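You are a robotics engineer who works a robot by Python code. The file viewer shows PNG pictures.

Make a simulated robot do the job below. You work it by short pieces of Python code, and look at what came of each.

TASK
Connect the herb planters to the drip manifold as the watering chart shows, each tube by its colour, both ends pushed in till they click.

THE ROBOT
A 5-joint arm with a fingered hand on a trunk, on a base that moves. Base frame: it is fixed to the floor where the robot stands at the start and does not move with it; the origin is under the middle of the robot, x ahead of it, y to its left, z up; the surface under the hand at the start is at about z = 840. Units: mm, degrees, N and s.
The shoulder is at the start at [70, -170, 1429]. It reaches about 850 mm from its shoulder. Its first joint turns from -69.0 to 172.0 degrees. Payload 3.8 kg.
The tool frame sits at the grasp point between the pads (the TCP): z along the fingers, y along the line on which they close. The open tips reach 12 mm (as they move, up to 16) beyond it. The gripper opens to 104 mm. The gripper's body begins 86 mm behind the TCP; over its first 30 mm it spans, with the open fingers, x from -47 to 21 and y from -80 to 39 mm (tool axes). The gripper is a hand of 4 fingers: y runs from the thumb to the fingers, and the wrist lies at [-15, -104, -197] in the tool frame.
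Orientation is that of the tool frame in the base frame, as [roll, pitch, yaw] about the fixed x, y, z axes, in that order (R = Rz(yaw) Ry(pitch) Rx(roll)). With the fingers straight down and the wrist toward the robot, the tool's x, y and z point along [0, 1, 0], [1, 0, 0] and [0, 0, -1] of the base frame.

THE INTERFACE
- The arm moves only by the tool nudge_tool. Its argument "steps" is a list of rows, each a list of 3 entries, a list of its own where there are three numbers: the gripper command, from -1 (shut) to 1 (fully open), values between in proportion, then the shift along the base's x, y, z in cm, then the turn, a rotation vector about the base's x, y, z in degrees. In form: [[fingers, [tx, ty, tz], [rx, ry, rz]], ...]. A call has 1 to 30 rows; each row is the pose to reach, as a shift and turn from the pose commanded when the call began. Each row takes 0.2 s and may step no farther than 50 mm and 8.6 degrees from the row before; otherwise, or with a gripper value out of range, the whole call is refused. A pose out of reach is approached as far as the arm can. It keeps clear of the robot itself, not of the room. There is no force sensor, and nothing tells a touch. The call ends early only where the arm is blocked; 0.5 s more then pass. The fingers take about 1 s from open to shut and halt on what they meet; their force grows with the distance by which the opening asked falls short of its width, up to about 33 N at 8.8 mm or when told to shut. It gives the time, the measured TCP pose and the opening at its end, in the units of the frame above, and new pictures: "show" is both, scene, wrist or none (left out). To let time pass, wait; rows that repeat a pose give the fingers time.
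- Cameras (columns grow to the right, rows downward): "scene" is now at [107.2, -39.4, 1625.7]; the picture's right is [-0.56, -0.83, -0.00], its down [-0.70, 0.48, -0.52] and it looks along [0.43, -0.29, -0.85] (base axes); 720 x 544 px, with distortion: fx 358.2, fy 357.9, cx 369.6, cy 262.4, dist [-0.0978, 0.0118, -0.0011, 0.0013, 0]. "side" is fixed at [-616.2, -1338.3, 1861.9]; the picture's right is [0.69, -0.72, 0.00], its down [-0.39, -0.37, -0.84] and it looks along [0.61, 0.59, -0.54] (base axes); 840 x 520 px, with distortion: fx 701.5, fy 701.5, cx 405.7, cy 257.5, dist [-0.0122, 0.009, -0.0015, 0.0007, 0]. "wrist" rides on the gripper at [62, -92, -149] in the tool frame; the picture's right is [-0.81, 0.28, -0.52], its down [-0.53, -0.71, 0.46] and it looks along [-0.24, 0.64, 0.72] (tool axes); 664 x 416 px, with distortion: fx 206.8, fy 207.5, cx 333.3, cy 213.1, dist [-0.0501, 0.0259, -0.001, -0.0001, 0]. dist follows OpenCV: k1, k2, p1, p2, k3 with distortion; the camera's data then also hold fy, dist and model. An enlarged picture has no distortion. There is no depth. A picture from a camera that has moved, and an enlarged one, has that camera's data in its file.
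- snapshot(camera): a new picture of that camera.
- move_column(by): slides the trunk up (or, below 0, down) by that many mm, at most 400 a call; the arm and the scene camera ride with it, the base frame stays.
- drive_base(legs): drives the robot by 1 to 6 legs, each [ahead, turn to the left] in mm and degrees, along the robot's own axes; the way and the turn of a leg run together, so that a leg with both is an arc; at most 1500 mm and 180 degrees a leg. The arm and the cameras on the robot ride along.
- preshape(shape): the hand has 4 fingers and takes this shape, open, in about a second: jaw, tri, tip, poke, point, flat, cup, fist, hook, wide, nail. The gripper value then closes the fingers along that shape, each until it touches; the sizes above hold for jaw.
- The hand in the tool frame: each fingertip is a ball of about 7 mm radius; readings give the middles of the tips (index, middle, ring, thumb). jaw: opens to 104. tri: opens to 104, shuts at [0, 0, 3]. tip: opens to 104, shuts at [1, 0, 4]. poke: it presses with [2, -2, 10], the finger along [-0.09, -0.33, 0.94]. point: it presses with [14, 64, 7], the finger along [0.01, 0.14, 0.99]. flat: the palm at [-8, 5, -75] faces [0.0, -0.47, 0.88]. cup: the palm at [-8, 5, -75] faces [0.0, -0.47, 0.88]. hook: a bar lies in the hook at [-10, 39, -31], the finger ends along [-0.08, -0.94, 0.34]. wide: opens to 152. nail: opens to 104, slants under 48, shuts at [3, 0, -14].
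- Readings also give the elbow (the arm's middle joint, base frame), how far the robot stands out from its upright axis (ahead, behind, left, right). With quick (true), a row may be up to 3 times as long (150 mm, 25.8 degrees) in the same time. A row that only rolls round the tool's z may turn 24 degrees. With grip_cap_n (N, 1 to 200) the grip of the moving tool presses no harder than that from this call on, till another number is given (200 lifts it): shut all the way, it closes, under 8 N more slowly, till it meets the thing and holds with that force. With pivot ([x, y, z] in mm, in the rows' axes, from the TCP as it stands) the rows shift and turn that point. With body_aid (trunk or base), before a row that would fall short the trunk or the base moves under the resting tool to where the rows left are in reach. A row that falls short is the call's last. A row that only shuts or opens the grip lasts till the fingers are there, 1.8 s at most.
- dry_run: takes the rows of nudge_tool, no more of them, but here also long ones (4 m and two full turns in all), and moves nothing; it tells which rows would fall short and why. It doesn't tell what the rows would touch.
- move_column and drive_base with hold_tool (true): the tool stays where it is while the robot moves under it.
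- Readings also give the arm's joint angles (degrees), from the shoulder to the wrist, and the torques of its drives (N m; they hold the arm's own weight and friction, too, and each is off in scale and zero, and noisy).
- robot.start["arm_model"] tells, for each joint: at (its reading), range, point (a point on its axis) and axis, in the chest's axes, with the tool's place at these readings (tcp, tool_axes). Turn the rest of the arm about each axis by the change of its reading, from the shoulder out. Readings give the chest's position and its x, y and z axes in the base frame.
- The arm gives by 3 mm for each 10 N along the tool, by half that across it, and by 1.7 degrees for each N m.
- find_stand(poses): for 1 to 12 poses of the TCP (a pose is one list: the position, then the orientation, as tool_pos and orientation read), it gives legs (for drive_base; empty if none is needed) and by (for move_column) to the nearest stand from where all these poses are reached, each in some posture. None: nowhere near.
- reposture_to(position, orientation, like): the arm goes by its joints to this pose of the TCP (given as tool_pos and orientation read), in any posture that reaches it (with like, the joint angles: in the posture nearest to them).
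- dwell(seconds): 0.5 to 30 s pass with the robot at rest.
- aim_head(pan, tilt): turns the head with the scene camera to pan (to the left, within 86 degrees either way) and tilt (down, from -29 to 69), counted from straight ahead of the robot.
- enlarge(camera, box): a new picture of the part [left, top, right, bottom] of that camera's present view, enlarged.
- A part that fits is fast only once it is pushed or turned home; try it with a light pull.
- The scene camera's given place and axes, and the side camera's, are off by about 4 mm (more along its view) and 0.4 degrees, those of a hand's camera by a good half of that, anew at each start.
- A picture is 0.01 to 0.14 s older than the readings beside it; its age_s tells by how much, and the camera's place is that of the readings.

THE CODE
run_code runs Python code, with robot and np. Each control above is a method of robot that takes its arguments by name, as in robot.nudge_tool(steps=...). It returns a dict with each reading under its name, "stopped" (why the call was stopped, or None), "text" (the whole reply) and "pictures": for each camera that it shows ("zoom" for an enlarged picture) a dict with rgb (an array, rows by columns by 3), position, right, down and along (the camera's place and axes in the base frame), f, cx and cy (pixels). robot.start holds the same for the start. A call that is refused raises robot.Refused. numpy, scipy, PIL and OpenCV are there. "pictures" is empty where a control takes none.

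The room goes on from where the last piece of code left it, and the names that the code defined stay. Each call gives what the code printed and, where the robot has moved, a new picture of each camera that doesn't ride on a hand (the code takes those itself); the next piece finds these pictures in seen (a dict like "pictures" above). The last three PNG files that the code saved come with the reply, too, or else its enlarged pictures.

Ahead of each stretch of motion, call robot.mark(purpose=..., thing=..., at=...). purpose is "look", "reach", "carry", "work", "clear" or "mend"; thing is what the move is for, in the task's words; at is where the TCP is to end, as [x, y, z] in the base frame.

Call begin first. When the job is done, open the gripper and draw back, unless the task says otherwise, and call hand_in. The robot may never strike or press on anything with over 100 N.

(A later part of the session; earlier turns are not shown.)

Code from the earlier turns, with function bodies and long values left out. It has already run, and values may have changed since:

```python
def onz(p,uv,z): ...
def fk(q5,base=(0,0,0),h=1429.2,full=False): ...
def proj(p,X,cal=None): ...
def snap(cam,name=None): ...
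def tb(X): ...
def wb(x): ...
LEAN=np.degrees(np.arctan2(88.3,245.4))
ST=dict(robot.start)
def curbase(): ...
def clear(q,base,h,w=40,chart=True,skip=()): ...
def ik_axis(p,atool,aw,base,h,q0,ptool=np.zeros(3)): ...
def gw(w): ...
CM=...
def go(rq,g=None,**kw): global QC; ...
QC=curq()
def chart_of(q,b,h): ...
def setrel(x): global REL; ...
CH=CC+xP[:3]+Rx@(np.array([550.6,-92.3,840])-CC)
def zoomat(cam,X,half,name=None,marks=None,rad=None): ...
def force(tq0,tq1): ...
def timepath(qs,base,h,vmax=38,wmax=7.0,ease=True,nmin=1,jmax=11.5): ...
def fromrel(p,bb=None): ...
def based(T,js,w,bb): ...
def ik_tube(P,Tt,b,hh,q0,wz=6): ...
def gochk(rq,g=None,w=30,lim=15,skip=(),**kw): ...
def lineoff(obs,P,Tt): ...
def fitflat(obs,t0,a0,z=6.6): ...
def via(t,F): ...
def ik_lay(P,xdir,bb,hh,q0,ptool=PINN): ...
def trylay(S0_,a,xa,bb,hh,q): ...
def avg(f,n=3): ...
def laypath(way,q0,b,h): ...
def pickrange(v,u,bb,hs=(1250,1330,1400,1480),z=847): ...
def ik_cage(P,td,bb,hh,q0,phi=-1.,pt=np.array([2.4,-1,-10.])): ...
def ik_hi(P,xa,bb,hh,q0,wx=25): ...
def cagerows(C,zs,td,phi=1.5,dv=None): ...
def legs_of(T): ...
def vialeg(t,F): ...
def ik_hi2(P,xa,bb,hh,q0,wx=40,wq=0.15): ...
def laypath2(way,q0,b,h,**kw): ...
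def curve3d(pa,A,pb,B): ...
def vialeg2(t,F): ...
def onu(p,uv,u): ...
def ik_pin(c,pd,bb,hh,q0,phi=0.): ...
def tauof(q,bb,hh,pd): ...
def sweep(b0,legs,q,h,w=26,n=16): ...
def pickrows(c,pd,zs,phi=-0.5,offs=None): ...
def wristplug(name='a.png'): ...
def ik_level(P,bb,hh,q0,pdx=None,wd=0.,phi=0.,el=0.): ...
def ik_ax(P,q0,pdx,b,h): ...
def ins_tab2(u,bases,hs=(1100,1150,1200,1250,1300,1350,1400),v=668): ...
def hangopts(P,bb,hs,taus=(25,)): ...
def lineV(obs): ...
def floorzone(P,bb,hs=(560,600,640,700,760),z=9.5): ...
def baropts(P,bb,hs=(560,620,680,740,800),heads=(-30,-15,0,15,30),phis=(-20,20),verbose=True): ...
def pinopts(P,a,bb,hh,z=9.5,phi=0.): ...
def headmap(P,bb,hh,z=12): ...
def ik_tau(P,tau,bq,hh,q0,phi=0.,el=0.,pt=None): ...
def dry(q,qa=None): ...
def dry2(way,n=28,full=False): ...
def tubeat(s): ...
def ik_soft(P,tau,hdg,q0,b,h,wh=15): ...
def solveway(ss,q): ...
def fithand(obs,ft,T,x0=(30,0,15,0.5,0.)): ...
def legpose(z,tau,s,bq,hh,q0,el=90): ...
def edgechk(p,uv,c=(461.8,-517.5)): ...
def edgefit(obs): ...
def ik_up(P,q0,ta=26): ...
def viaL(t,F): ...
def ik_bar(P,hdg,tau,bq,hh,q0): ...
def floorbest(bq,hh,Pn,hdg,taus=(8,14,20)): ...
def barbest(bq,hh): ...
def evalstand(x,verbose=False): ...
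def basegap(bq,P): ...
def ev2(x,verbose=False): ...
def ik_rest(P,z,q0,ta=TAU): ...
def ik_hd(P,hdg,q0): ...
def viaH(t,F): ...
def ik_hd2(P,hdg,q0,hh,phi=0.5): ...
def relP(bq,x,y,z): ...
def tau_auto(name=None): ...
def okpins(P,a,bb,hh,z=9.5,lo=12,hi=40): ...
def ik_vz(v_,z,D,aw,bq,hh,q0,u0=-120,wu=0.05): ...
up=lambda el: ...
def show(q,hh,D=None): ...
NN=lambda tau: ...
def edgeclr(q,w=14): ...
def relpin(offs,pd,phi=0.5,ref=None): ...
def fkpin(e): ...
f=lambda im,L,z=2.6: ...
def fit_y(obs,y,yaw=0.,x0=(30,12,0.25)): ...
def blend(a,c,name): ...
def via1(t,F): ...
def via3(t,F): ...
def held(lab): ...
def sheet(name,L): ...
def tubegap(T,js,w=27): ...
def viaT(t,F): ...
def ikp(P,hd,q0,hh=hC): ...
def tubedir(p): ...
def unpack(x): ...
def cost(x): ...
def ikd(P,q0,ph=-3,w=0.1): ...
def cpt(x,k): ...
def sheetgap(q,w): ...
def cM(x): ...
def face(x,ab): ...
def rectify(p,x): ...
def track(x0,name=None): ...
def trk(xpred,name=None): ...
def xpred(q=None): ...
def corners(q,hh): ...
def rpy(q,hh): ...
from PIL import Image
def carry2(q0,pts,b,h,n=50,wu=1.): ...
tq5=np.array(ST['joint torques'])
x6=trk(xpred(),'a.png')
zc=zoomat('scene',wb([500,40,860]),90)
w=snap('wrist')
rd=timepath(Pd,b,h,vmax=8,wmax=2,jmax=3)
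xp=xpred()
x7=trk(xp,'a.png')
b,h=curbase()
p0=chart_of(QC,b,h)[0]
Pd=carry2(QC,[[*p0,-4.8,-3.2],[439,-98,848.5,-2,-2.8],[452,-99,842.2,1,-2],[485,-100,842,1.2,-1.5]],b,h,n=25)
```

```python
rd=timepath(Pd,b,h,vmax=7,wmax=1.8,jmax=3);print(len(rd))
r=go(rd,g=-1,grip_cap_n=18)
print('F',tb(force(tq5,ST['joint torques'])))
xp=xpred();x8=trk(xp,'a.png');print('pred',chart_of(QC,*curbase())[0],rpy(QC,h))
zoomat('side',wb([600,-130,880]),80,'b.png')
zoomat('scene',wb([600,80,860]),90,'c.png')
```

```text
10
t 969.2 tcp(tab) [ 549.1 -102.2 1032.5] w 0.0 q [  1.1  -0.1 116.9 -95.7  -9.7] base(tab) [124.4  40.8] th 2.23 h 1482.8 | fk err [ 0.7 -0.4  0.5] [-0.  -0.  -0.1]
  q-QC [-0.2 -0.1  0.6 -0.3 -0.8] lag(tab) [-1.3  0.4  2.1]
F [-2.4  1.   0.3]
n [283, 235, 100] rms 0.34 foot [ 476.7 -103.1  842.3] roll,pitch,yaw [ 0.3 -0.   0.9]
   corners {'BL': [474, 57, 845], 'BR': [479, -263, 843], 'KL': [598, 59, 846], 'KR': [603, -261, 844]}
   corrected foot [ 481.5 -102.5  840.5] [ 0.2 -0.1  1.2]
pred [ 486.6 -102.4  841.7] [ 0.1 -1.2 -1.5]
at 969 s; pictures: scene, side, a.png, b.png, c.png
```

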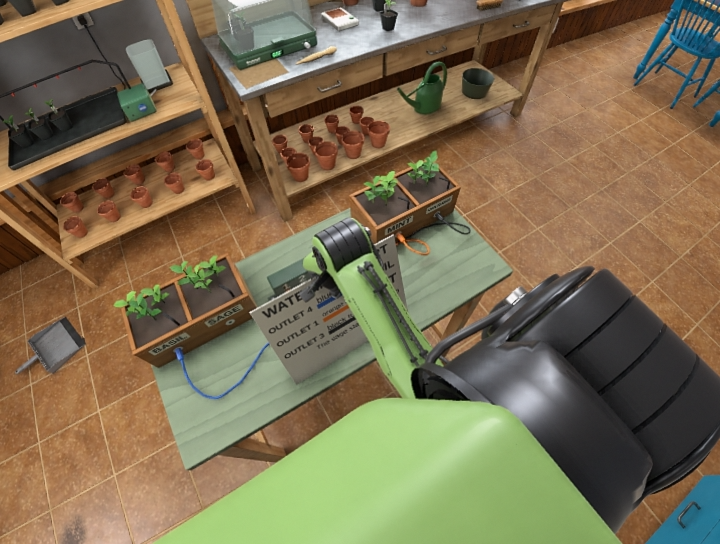

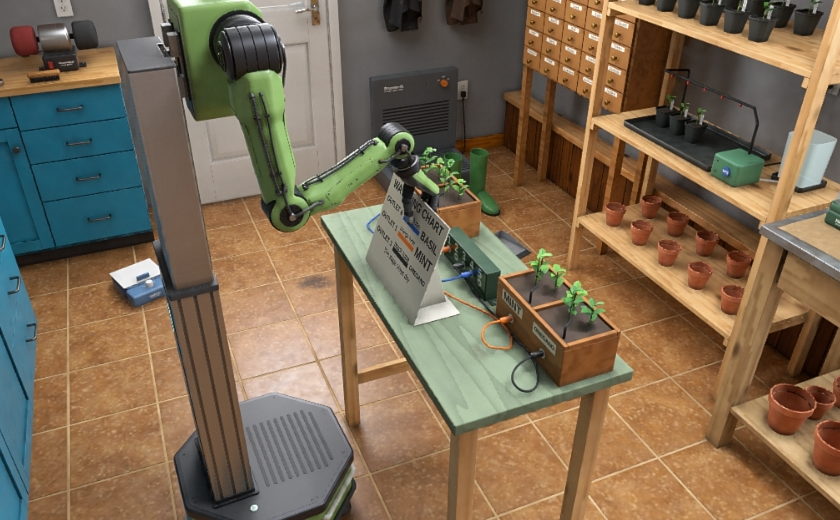

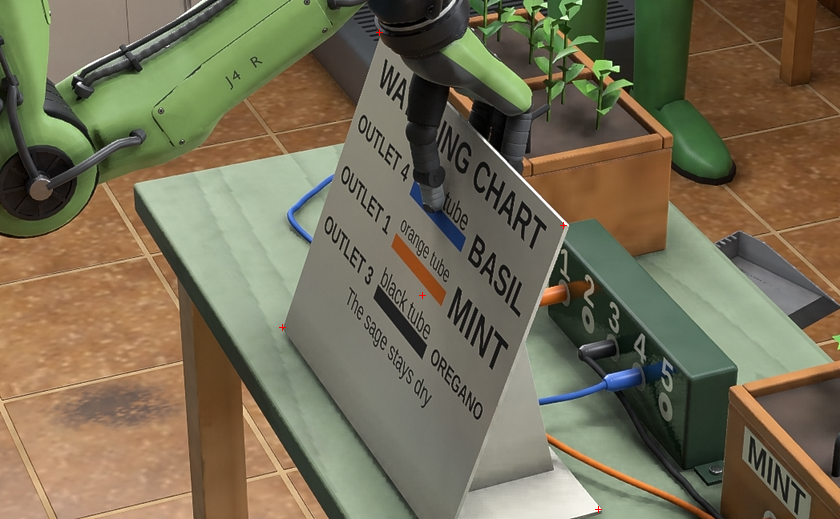

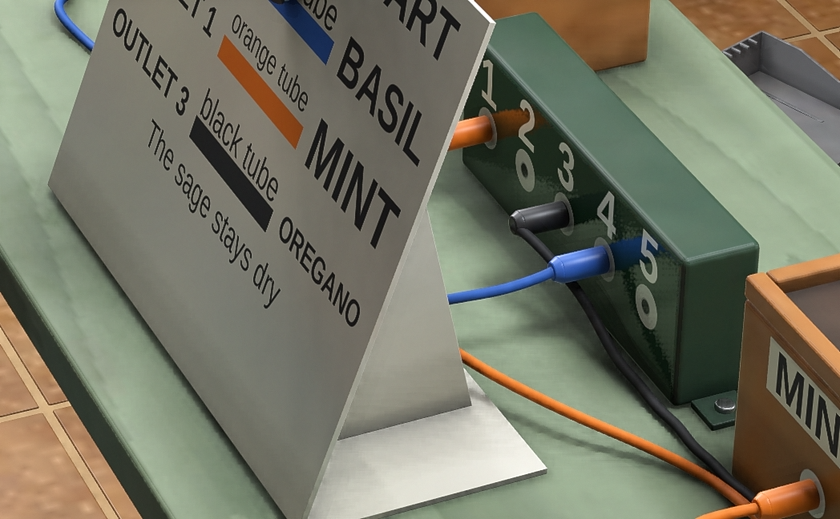

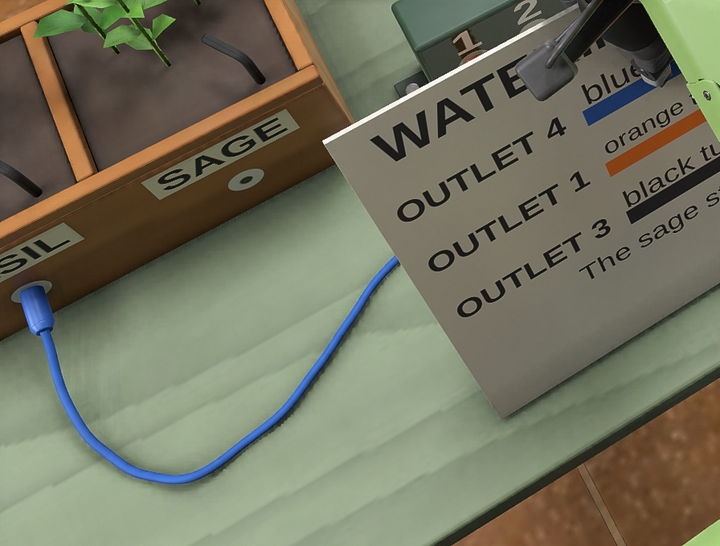

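```python
setrel(x8);b,h=curbase();p0=chart_of(QC,b,h)[0]
Pd=carry2(QC,[[*p0,.1,1.2],[500,-102,840.6,1.3,.6],[527,-101,840.4,2.2,-.5]],b,h,n=20)
for q in Pd[::6]:
    print(q.round(1),chart_of(q,b,h)[0].round(0),rpy(q,h),corners(q,h)[:,2].round(1),tb(fk(q,b,h)[:3,3]).round(1))
rd=timepath(Pd,b,h,vmax=6,wmax=1.8,jmax=3);print(len(rd))
r=go(rd,g=-1,grip_cap_n=18)
print('F',tb(force(tq5,ST['joint torques'])))
xp=xpred();x9=trk(xp,'a.png');print('pred',chart_of(QC,*curbase())[0],rpy(QC,h))
zoomat('side',wb([630,-200,880]),70,'b.png')
zoomat('scene',wb([600,80,860]),90,'c.png')
```

```text
n in tool [-0.13, 0.987, 0.091] z in tool [0.113, -0.077, 0.991] foot [ 481.5 -102.5  840.5] tcp in chart [ 69.8  -1.  190.4]
[  1.3   0.  116.3 -95.4  -8.9] [ 482. -102.  840.] [ 0.2 -0.1  1.2] [841.1 839.8 841.2 839.9] [ 551.1 -102.8 1030.9]
[  2.4   0.2 115.1 -94.3  -8.4] [ 496. -102.  841.] [ 0.3 -1.1  0.7] [841.4 839.8 843.8 842.2] [ 562.1 -103.3 1032.3]
[  4.    0.3 113.2 -93.4  -7.8] [ 510. -102.  841.] [ 0.4 -1.7  0.2] [841.6 839.5 845.4 843.3] [ 574.3 -103.8 1033. ]
[  5.8   0.5 111.  -92.6  -7.2] [ 525. -101.  840.] [ 0.5 -2.2 -0.4] [841.8 839.1 846.5 843.7] [ 587.2 -104.3 1033.3]
9
t 971.3 tcp(tab) [ 587.9 -104.7 1034.6] w 0.0 q [  6.2   0.5 110.9 -92.9  -8.3] base(tab) [124.3  40.9] th 2.23 h 1482.8 | fk err [ 0.9 -0.6  0.6] [-0.1 -0.1  0.2]
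  q-QC [ 0.1 -0.   0.3 -0.4 -1.2] lag(tab) [-0.4 -0.6  1.9]
F [-2.6  1.9 -1.7]
n [291, 248, 100] rms 0.47 foot [ 513.6 -105.1  844.5] roll,pitch,yaw [-0.2  0.3 -0.4]
   corners {'BL': [515, 55, 846], 'BR': [513, -265, 847], 'KL': [638, 54, 845], 'KR': [636, -266, 847]}
   corrected foot [ 518.5 -104.5  842.6] [-0.3  0.3 -0.1]
pred [ 526.9 -101.   840.4] [ 0.5 -2.2 -0.5]
at 972 s; pictures: scene, side, a.png, b.png, c.png
```

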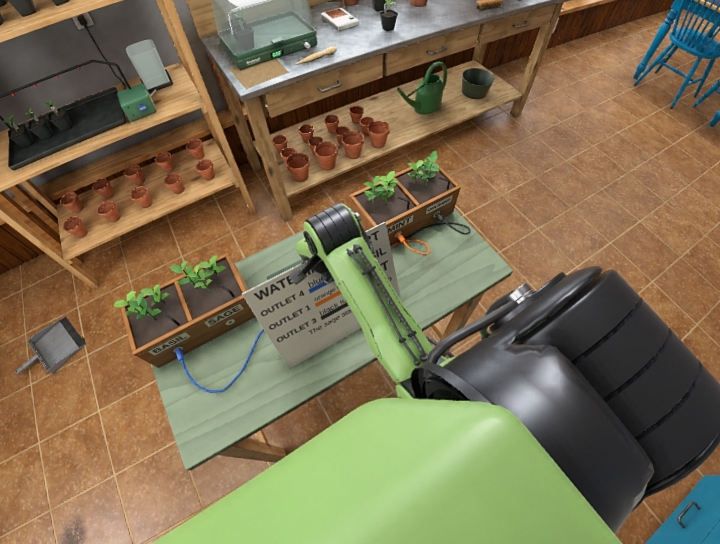

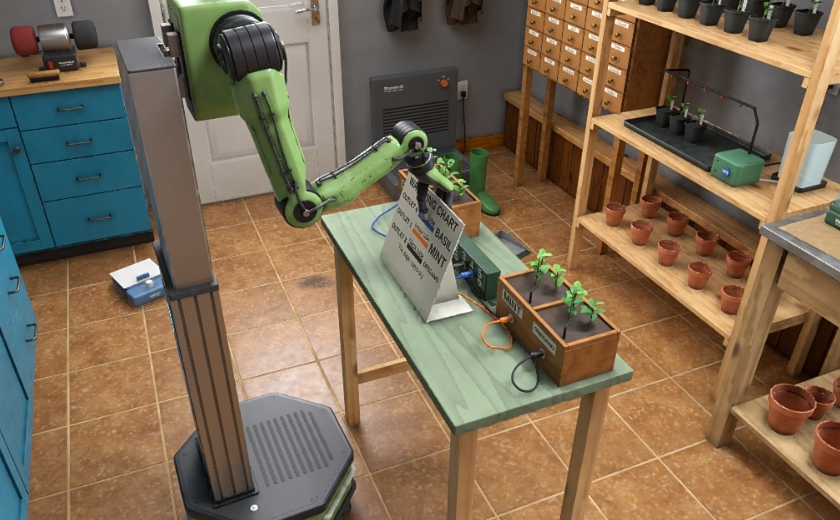

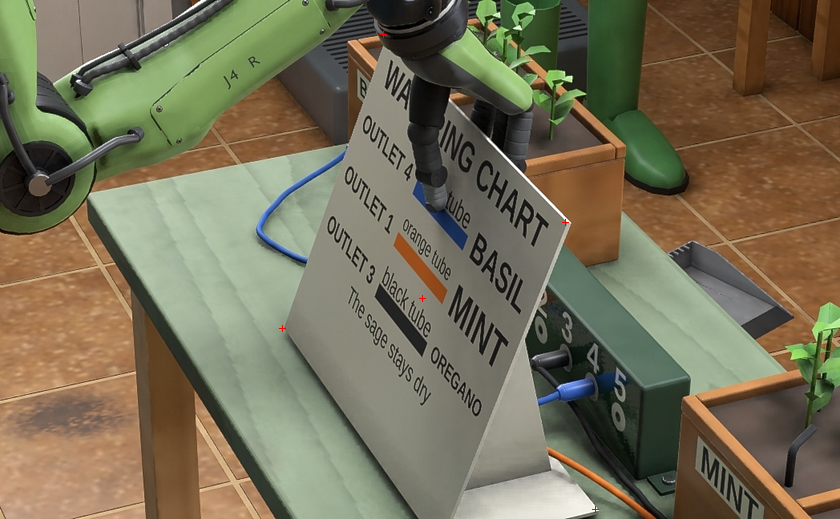

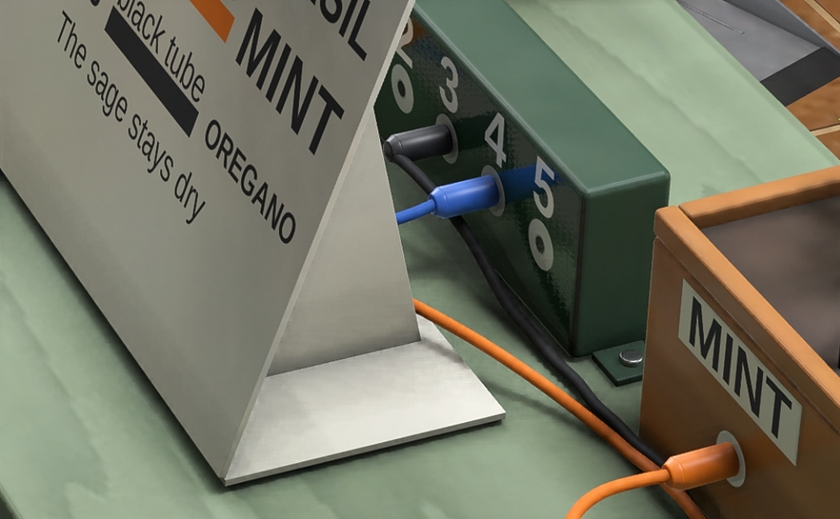

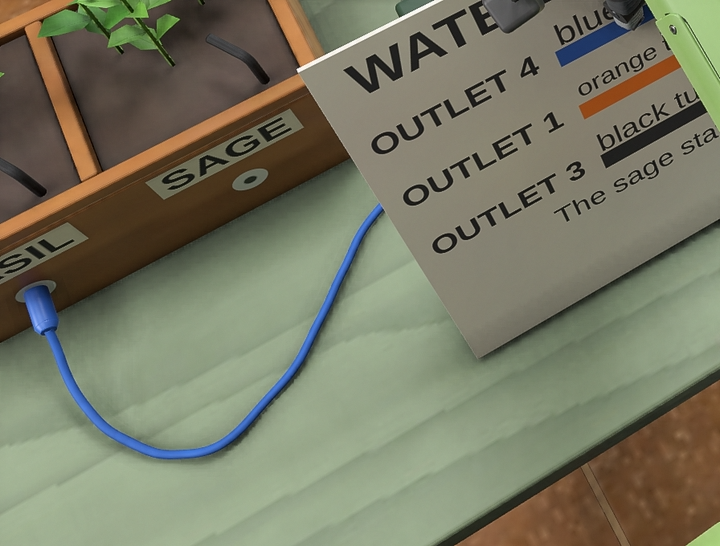

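```python
setrel(x9);b,h=curbase();p0=chart_of(QC,b,h)[0]
Pd=carry2(QC,[[*p0,-.3,-.1],[524,-104,842,.2,-.1],[526.5,-103.5,839.0,0,-.1]],b,h,n=12)
rd=timepath(Pd,b,h,vmax=3,wmax=1.8,jmax=3);print(len(rd))
r=go(rd,g=-1,grip_cap_n=18)
print('F',tb(force(tq5,ST['joint torques'])))
xp=xpred();x10=trk(xp,'a.png');print('pred',chart_of(QC,*curbase())[0],rpy(QC,h))
zoomat('side',wb([630,-200,880]),70,'b.png')
```

```text
n in tool [-0.123, 0.983, 0.134] z in tool [0.103, -0.122, 0.987] foot [ 518.5 -104.5  842.6] tcp in chart [ 69.9  -0.8 191. ]
5
t 973.0 tcp(tab) [ 594.3 -104.1 1032.5] w 0.0 q [  6.7   0.5 109.6 -91.6  -7.8] base(tab) [123.5  41.5] th 2.23 h 1481.5 | fk err [ 0.2  0.2 -1.2] [-0.   0.2  0.1]
  q-QC [-0.1  0.   0.7 -0.4 -0.8] lag(tab) [-1.2 -0.8  2.5]
F [-2.9 -1.1  0.9]
n [295, 259, 124] rms 0.45 foot [ 519.  -102.4  843.6] roll,pitch,yaw [ 0.3  0.7 -0.5]
   corners {'BL': [520, 57, 846], 'BR': [518, -262, 845], 'KL': [644, 56, 845], 'KR': [641, -263, 844]}
   corrected foot [ 523.8 -101.7  841.8] [ 0.2  0.6 -0.2]
pred [ 525.7 -102.9  837.7] [-0.2 -0.  -0.1]
at 973 s; pictures: scene, side, a.png, b.png
```

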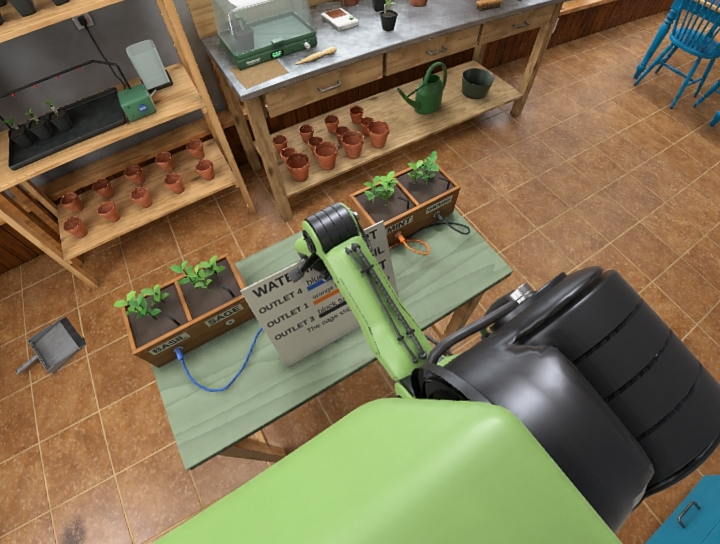

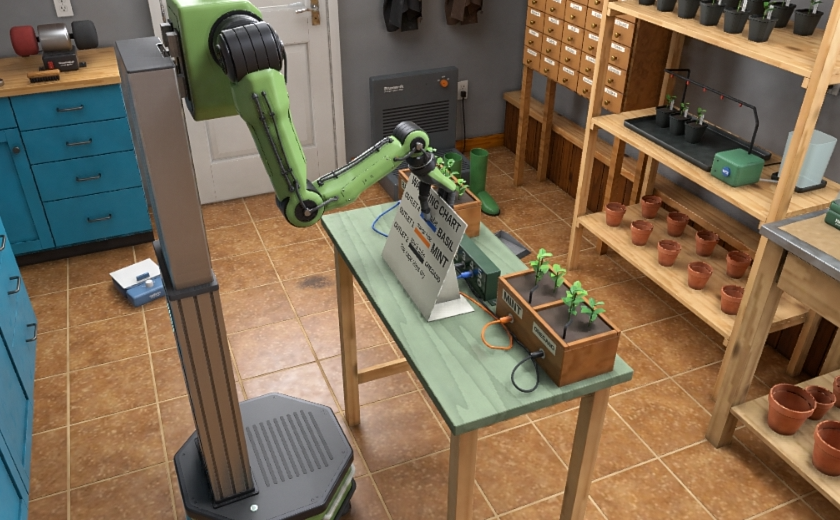

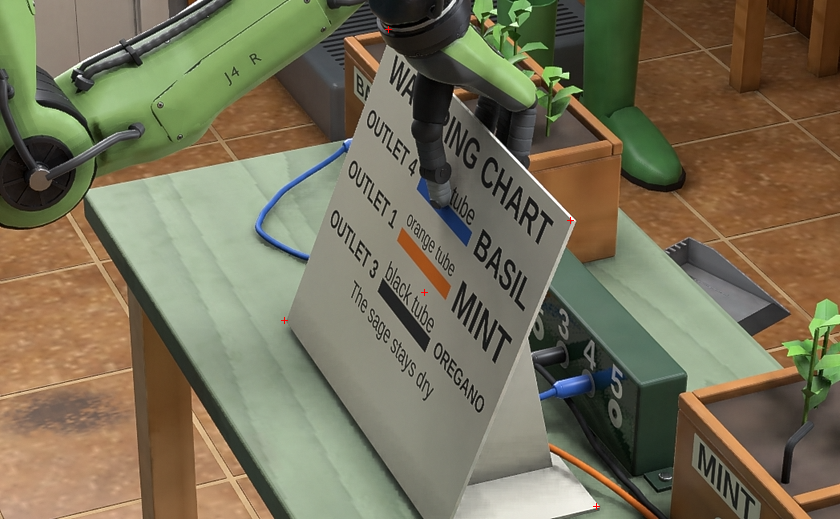

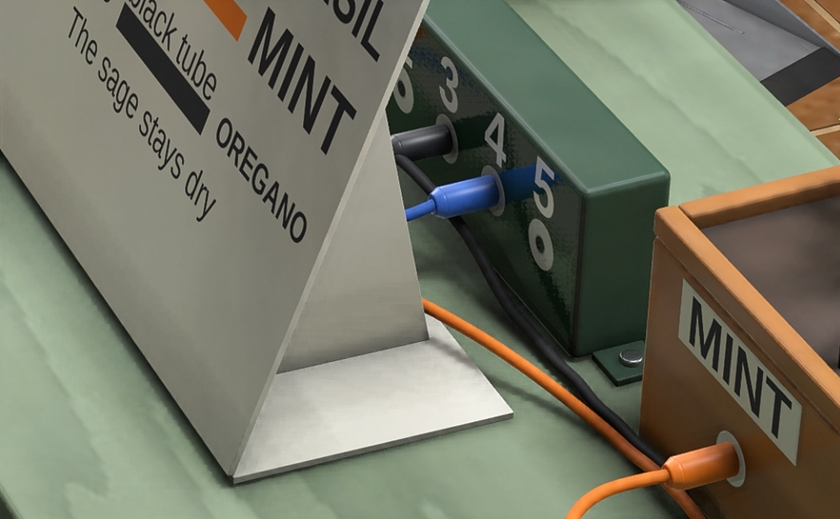

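```python
b,h=curbase();CH_old=np.array(CH);CH=np.array([523.8,-101.7,840.]);print(CH_old,LEAN)
T=fk(QC,b,h);p=tb(T[:3,3]);yw=T[:3,1].copy()
up=np.array([np.sin(np.radians(19.8)),0,np.cos(np.radians(19.8))])
qs=[QC.copy()]
for s in np.linspace(0,88,12)[1:]:
    q,e=ik_axis(wb(p+s*up),np.array([0,1.,0]),yw,b,h,qs[-1]);qs.append(q)
    print(round(s),q.round(1),round(e,1),tb(fk(q,b,h)[:3,3]).round(0),clear(q,b,h,w=64)['chart'])
for qe in ([10,0,130,-100,-8],[5,0,135,-105,-8],[0,0,138,-95,-8],[5,0,135,-90,-8],[-5,0,138,-90,-8]):
    qe=np.array(qe,float);T2=fk(qe,b,h);print(qe,tb(T2[:3,3]).round(0),tb(T2[:3,2]).round(2),clear(qe,b,h,w=104))
```

```text
[ 763.5 -118.9  840. ] 19.789781392703343
8 [  7.7   0.5 109.4 -92.6  -7. ] 0.0 [ 598. -103. 1036.] (5, 3)
16 [  8.6   0.5 109.9 -94.   -7.1] 0.0 [ 601. -103. 1044.] (13, 3)
24 [  9.5   0.5 110.3 -95.3  -7.1] 0.0 [ 604. -103. 1051.] (21, 3)
32 [ 10.5   0.5 110.7 -96.6  -7.1] 0.0 [ 606. -103. 1059.] (27, 10)
40 [ 11.5   0.5 111.  -98.   -7.1] 0.0 [ 609. -103. 1066.] (27, 10)
48 [ 12.5   0.5 111.3 -99.3  -7.1] 0.0 [ 612. -103. 1074.] (27, 10)
56 [  13.5    0.6  111.6 -100.6   -7.1] 0.0 [ 615. -103. 1081.] (27, 10)
64 [  14.5    0.6  111.9 -101.8   -7.2] 0.0 [ 617. -103. 1089.] (27, 10)
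72 [  15.6    0.6  112.1 -103.1   -7.2] 0.0 [ 620. -103. 1096.] (27, 10)
80 [  16.7    0.6  112.2 -104.3   -7.2] 0.0 [ 623. -103. 1104.] (29, 10)
88 [  17.8    0.6  112.3 -105.5   -7.2] 0.0 [ 625. -103. 1112.] (32, 10)
[  10.    0.  130. -100.   -8.] [ 606.  -99. 1158.] [ 0.1 -0.1 -1. ] {'table': (283, 12), 'plR': (283, 7), 'plL': (240, 7), 'man': (226, 7), 'plantsR': (247, 11), 'plantsL': (194, 7), 'legR': (489, 12), 'legL': (490, 12), 'barR': (966, 12), 'barL': (966, 12), 'legR2': (563, 7), 'chart': (79, 7)}
[   5.    0.  135. -105.   -8.] [ 560. -101. 1142.] [-0.  -0.1 -1. ] {'table': (290, 7), 'plR': (274, 7), 'plL': (233, 7), 'man': (215, 7), 'plantsR': (242, 11), 'plantsL': (199, 7), 'legR': (494, 12), 'legL': (494, 7), 'barR': (967, 12), 'barL': (968, 12), 'legR2': (562, 7), 'chart': (43, 7)}
[  0.   0. 138. -95.  -8.] [ 564. -101. 1147.] [ 0.1 -0.1 -1. ] {'table': (291, 10), 'plR': (282, 7), 'plL': (241, 7), 'man': (225, 7), 'plantsR': (250, 11), 'plantsL': (203, 7), 'legR': (502, 12), 'legL': (498, 10), 'barR': (970, 12), 'barL': (972, 12), 'legR2': (568, 7), 'chart': (55, 7)}
[  5.   0. 135. -90.  -8.] [ 608.  -99. 1174.] [ 0.2 -0.1 -1. ] {'table': (291, 12), 'plR': (298, 10), 'plL': (262, 7), 'man': (252, 7), 'plantsR': (261, 7), 'plantsL': (210, 7), 'legR': (494, 12), 'legL': (497, 12), 'barR': (967, 12), 'barL': (968, 12), 'legR2': (579, 7), 'chart': (86, 10)}
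[ -5.   0. 138. -90.  -8.] [ 550. -101. 1126.] [ 0.1 -0.1 -1. ] {'table': (270, 10), 'plR': (271, 7), 'plL': (230, 7), 'man': (210, 7), 'plantsR': (243, 11), 'plantsL': (200, 7), 'legR': (503, 10), 'legL': (485, 10), 'barR': (971, 10), 'barL': (962, 10), 'legR2': (560, 7), 'chart': (35, 7)}
at 973 s; pictures: none, as the robot has not moved
```

```python
qe=np.array([13,.3,126,-99,-7.6]);print(tb(fk(qe,b,h)[:3,3]))
Pl=np.array(qs);Pl=np.vstack([Pl,[Pl[-1]+(qe-Pl[-1])*t+np.array([2.0,0,-1,-1.5,0])*np.sin(np.pi*t) for t in np.linspace(0,1,10)[1:]]])
from scipy.ndimage import gaussian_filter1d
Ps=gaussian_filter1d(np.vstack([2*Pl[0]-Pl[4:0:-1],Pl,2*Pl[-1]-Pl[-2:-6:-1]]),1.2,axis=0)[4:-4];Ps[0]=Pl[0];Ps[-1]=Pl[-1]
rl=timepath(Ps,b,h,vmax=22,wmax=4,jmax=6)
for q in rl: print(q.round(1),tb(fk(q,b,h)[:3,3]).round(0),clear(q,b,h,w=64)['chart'])
robot.mark(purpose='clear',thing='watering chart',at=fk(qe,b,h)[:3,3].round(0).tolist())
rows=np.vstack([[QC,QC,QC],rl]);g=np.r_[gw(14),gw(38),gw(62),np.linspace(gw(66),1,len(rl))]
r=go(rows,g=g,grip_cap_n=18)
x11=trk(np.r_[x10[:3],0,0,x10[5]],'a.png')
zoomat('side',wb([630,-200,880]),70,'b.png')
w=snap('wrist');Image.fromarray(w['rgb']).resize((1328,832),Image.LANCZOS).save('c.png')
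```

```text
[ 626.4 -100.2 1159.5]
[  8.    0.5 109.5 -93.   -7. ] [ 599. -103. 1038.] (7, 3)
[ 10.    0.5 110.5 -95.9  -7.1] [ 605. -103. 1055.] (25, 3)
[ 12.5   0.5 111.3 -99.3  -7.1] [ 612. -103. 1074.] (27, 10)
[  15.1    0.6  112.  -102.5   -7.2] [ 619. -103. 1093.] (27, 10)
[  17.4    0.6  112.9 -104.9   -7.2] [ 626. -103. 1113.] (32, 10)
[  17.8    0.5  115.7 -104.7   -7.3] [ 631. -102. 1130.] (43, 10)
[  17.     0.4  118.9 -103.3   -7.4] [ 633. -101. 1143.] (52, 10)
[  15.2    0.4  122.4 -101.3   -7.5] [ 631. -101. 1152.] (58, 10)
[ 13.7   0.3 124.9 -99.7  -7.6] [ 628. -100. 1157.] (63, 10)
[ 13.    0.3 126.  -99.   -7.6] [ 626. -100. 1159.] (65, 10)
t 977.7 tcp(tab) [ 626.7 -100.4 1163. ] w 97.7 q [ 13.2   0.3 126.3 -99.5  -8.5] base(tab) [125.5  42. ] th 2.23 h 1481.8 | fk err [ 0.9 -0.2 -1.1] [ 0.  0. -0.]
  q-QC [ 0.2  0.   0.3 -0.5 -0.9] lag(tab) [-0.7 -0.6  2.1]
n [363, 346, 78] rms 0.53 foot [ 519.1 -101.9  841.7] roll,pitch,yaw [ 0.3 -0.1 -0.6]
   corners {'BL': [521, 58, 844], 'BR': [517, -262, 843], 'KL': [644, 57, 845], 'KR': [641, -263, 843]}
   corrected foot [ 524.  -101.2  839.8] [ 0.2 -0.1 -0.3]
at 981 s; pictures: scene, side, a.png, b.png, c.png
```

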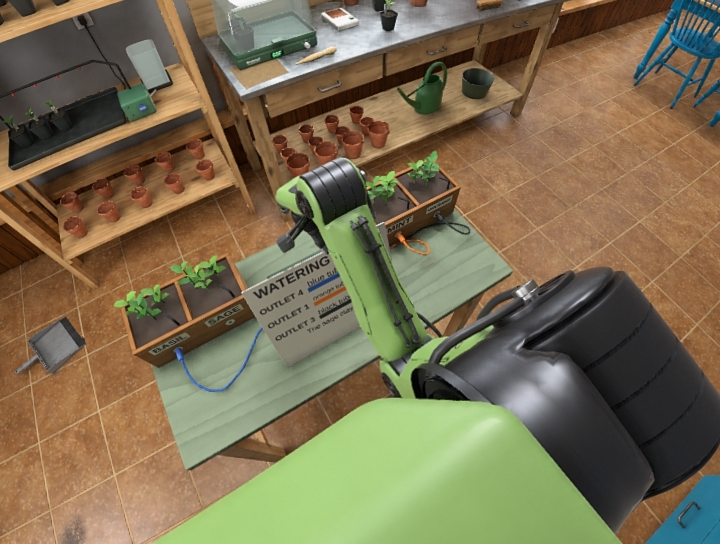

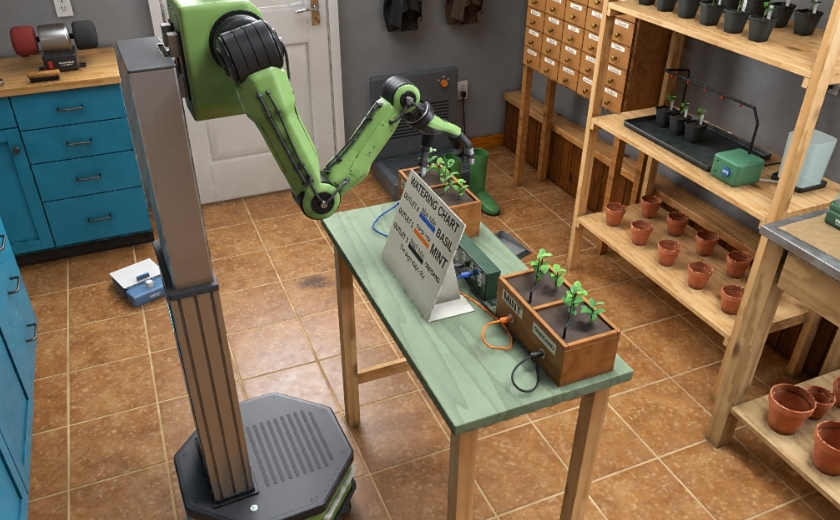

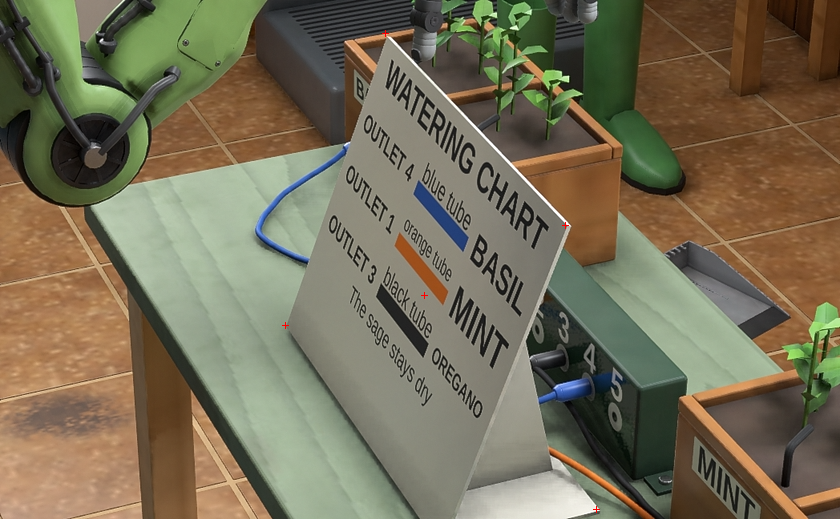

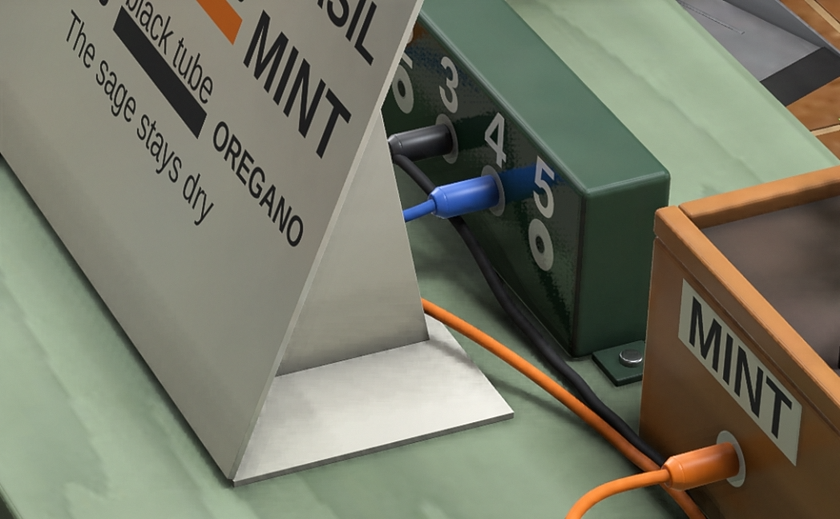

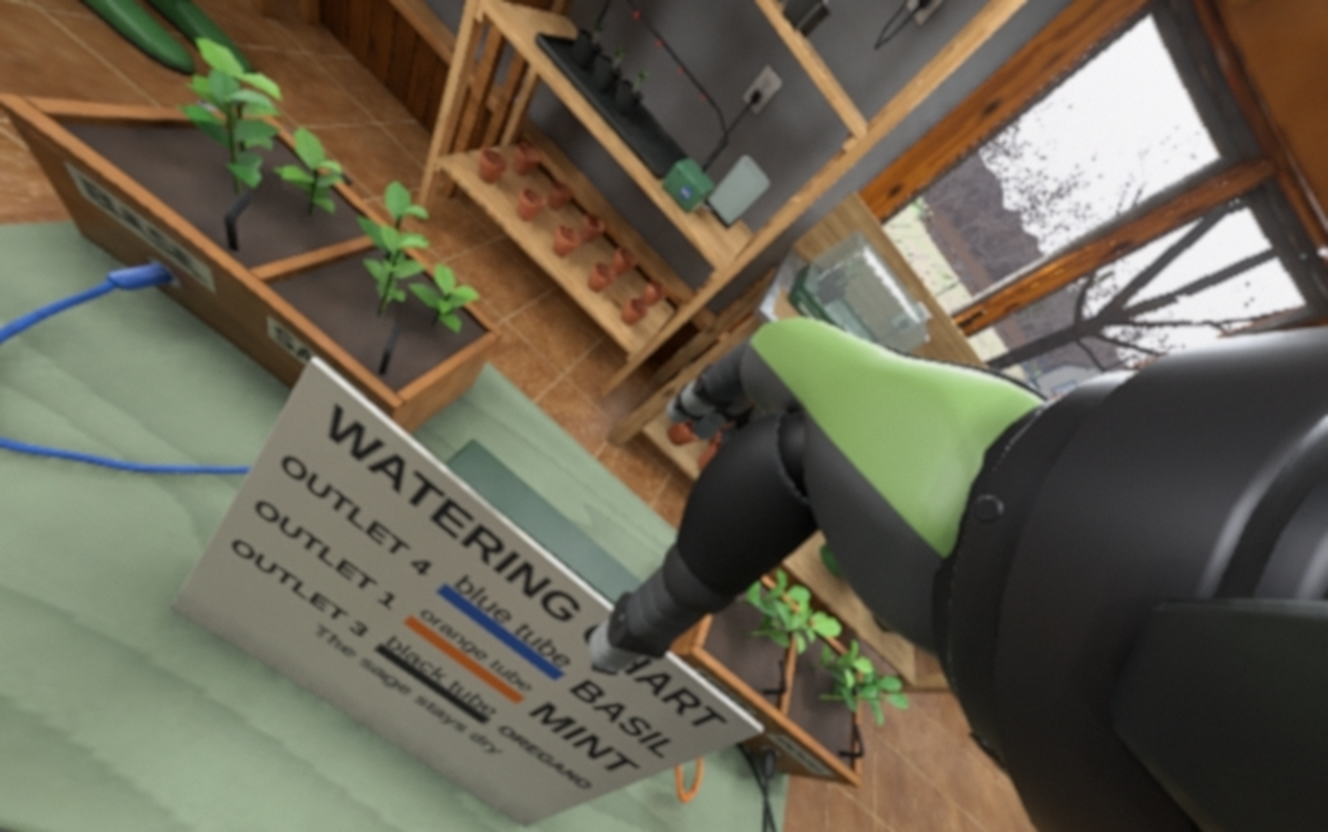

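```python
from PIL import ImageDraw
ims=[]
for nm,u_ in [('o1',-31),('o3',-118),('o4',-163),('mint',-366),('oregano',-502),('basil',264)]:
    z=zoomat('side',wb([672,u_,878]),30);im=Image.fromarray(z['rgb']).resize((630,390),Image.LANCZOS);ImageDraw.Draw(im).text((5,5),nm,fill=(255,255,0));ims.append(im)
M=Image.new('RGB',(1260,1170))
for i,im in enumerate(ims): M.paste(im,((i%2)*630,(i//2)*390))
M.save('a.png')
zoomat('side',wb([570,-130,880]),80,'b.png')
ims=[]
for nm,u_ in [('basil',264),('mint',-366),('oregano',-502)]:
    z=zoomat('scene',wb([665,u_,878]),30);im=Image.fromarray(z['rgb']).resize((560,423),Image.LANCZOS);ImageDraw.Draw(im).text((5,5),nm,fill=(255,255,0));ims.append(im)
M=Image.new('RGB',(1680,423))
for i,im in enumerate(ims): M.paste(im,(i*560,0))
M.save('c.png')
```

```text
at 987 s; pictures: a.png, b.png, c.png
```

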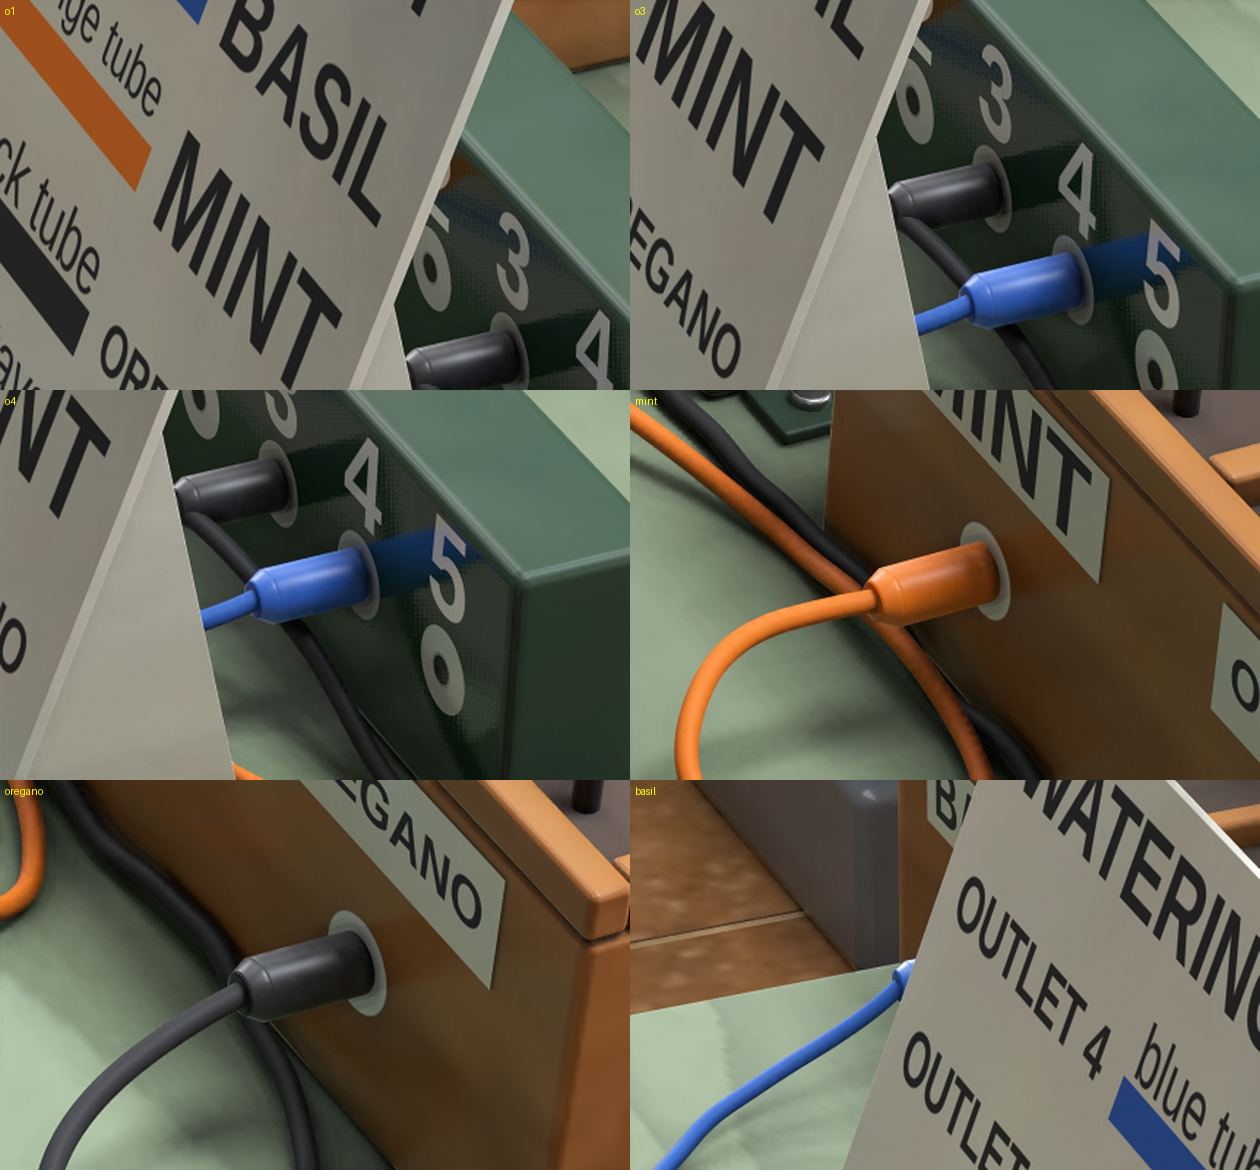

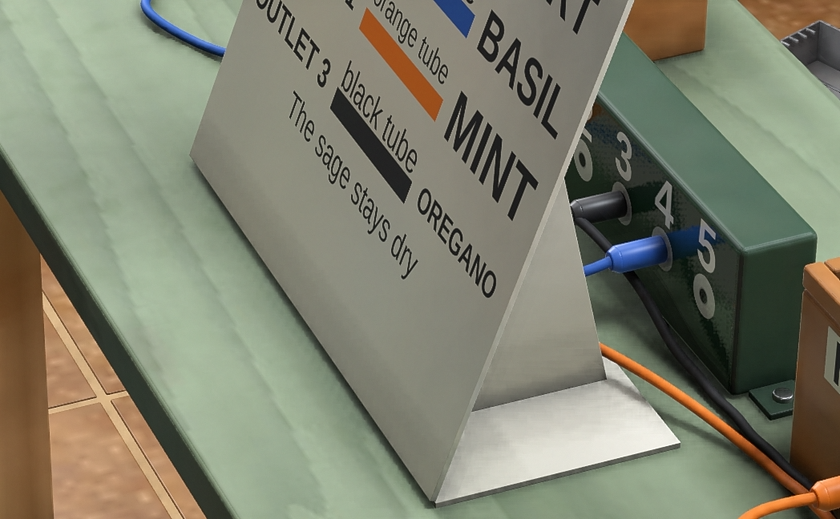

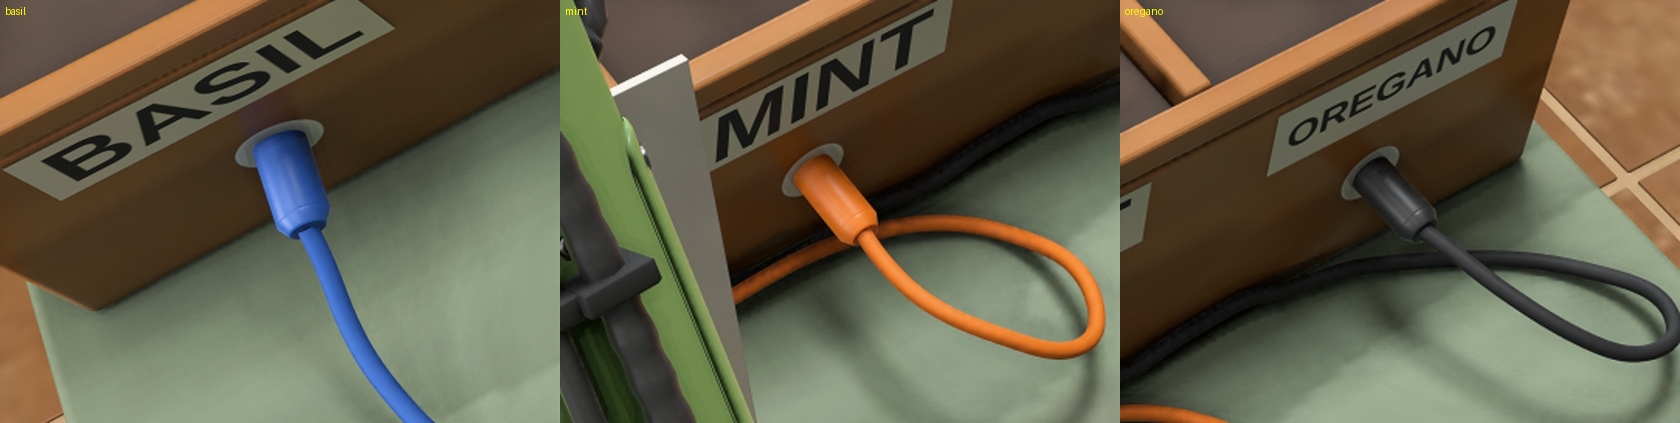

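```python
ims=[]
for nm,u_,cam in [('o1',-31,'side'),('o4',-163,'side'),('mint',-366,'side'),('oregano',-502,'side')]:
    z=zoomat(cam,wb([683,u_,878]),22);a=z['rgb'].astype(float)
    if nm in('o1','o4'): a=255*(a/255)**.6
    im=Image.fromarray(a.astype(np.uint8));d=ImageDraw.Draw(im);d.text((5,5),nm,fill=(255,255,0))
    for v_ in (654,683,712):
        x_,y_=proj(z,wb([v_,u_,878]));d.line([x_-5,y_,x_+5,y_],fill=(255,0,0));d.line([x_,y_-5,x_,y_+5],fill=(255,0,0))
    print(nm,'px per mm',np.linalg.norm(proj(z,wb([654,u_,878]))-proj(z,wb([683,u_,878])))/29)
    ims.append(im)
W_,H_=ims[0].size;M=Image.new('RGB',(2*W_,2*H_))
for i,im in enumerate(ims): M.paste(im,((i%2)*W_,(i//2)*H_))
M.save('a.png')
s0=robot.start['pictures']['side']['rgb'];s1=snap('side')['rgb']
M=Image.new('RGB',(1440,1560))
for i,s in enumerate((s0,s1)): M.paste(Image.fromarray(s).crop((290,140,650,440)).resize((936,780),Image.LANCZOS),(0,i*780))
M.crop((0,0,936,1560)).save('b.png')
M=Image.new('RGB',(1680,520));M.paste(Image.fromarray(s0),(0,0));M.paste(Image.fromarray(s1),(840,0));M.save('c.png')
```

```text
o1 px per mm 5.334871867382008
o4 px per mm 5.60176650369945
mint px per mm 6.070155718220731
oregano px per mm 6.432022486722541
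at 992 s; pictures: a.png, b.png, c.png
```

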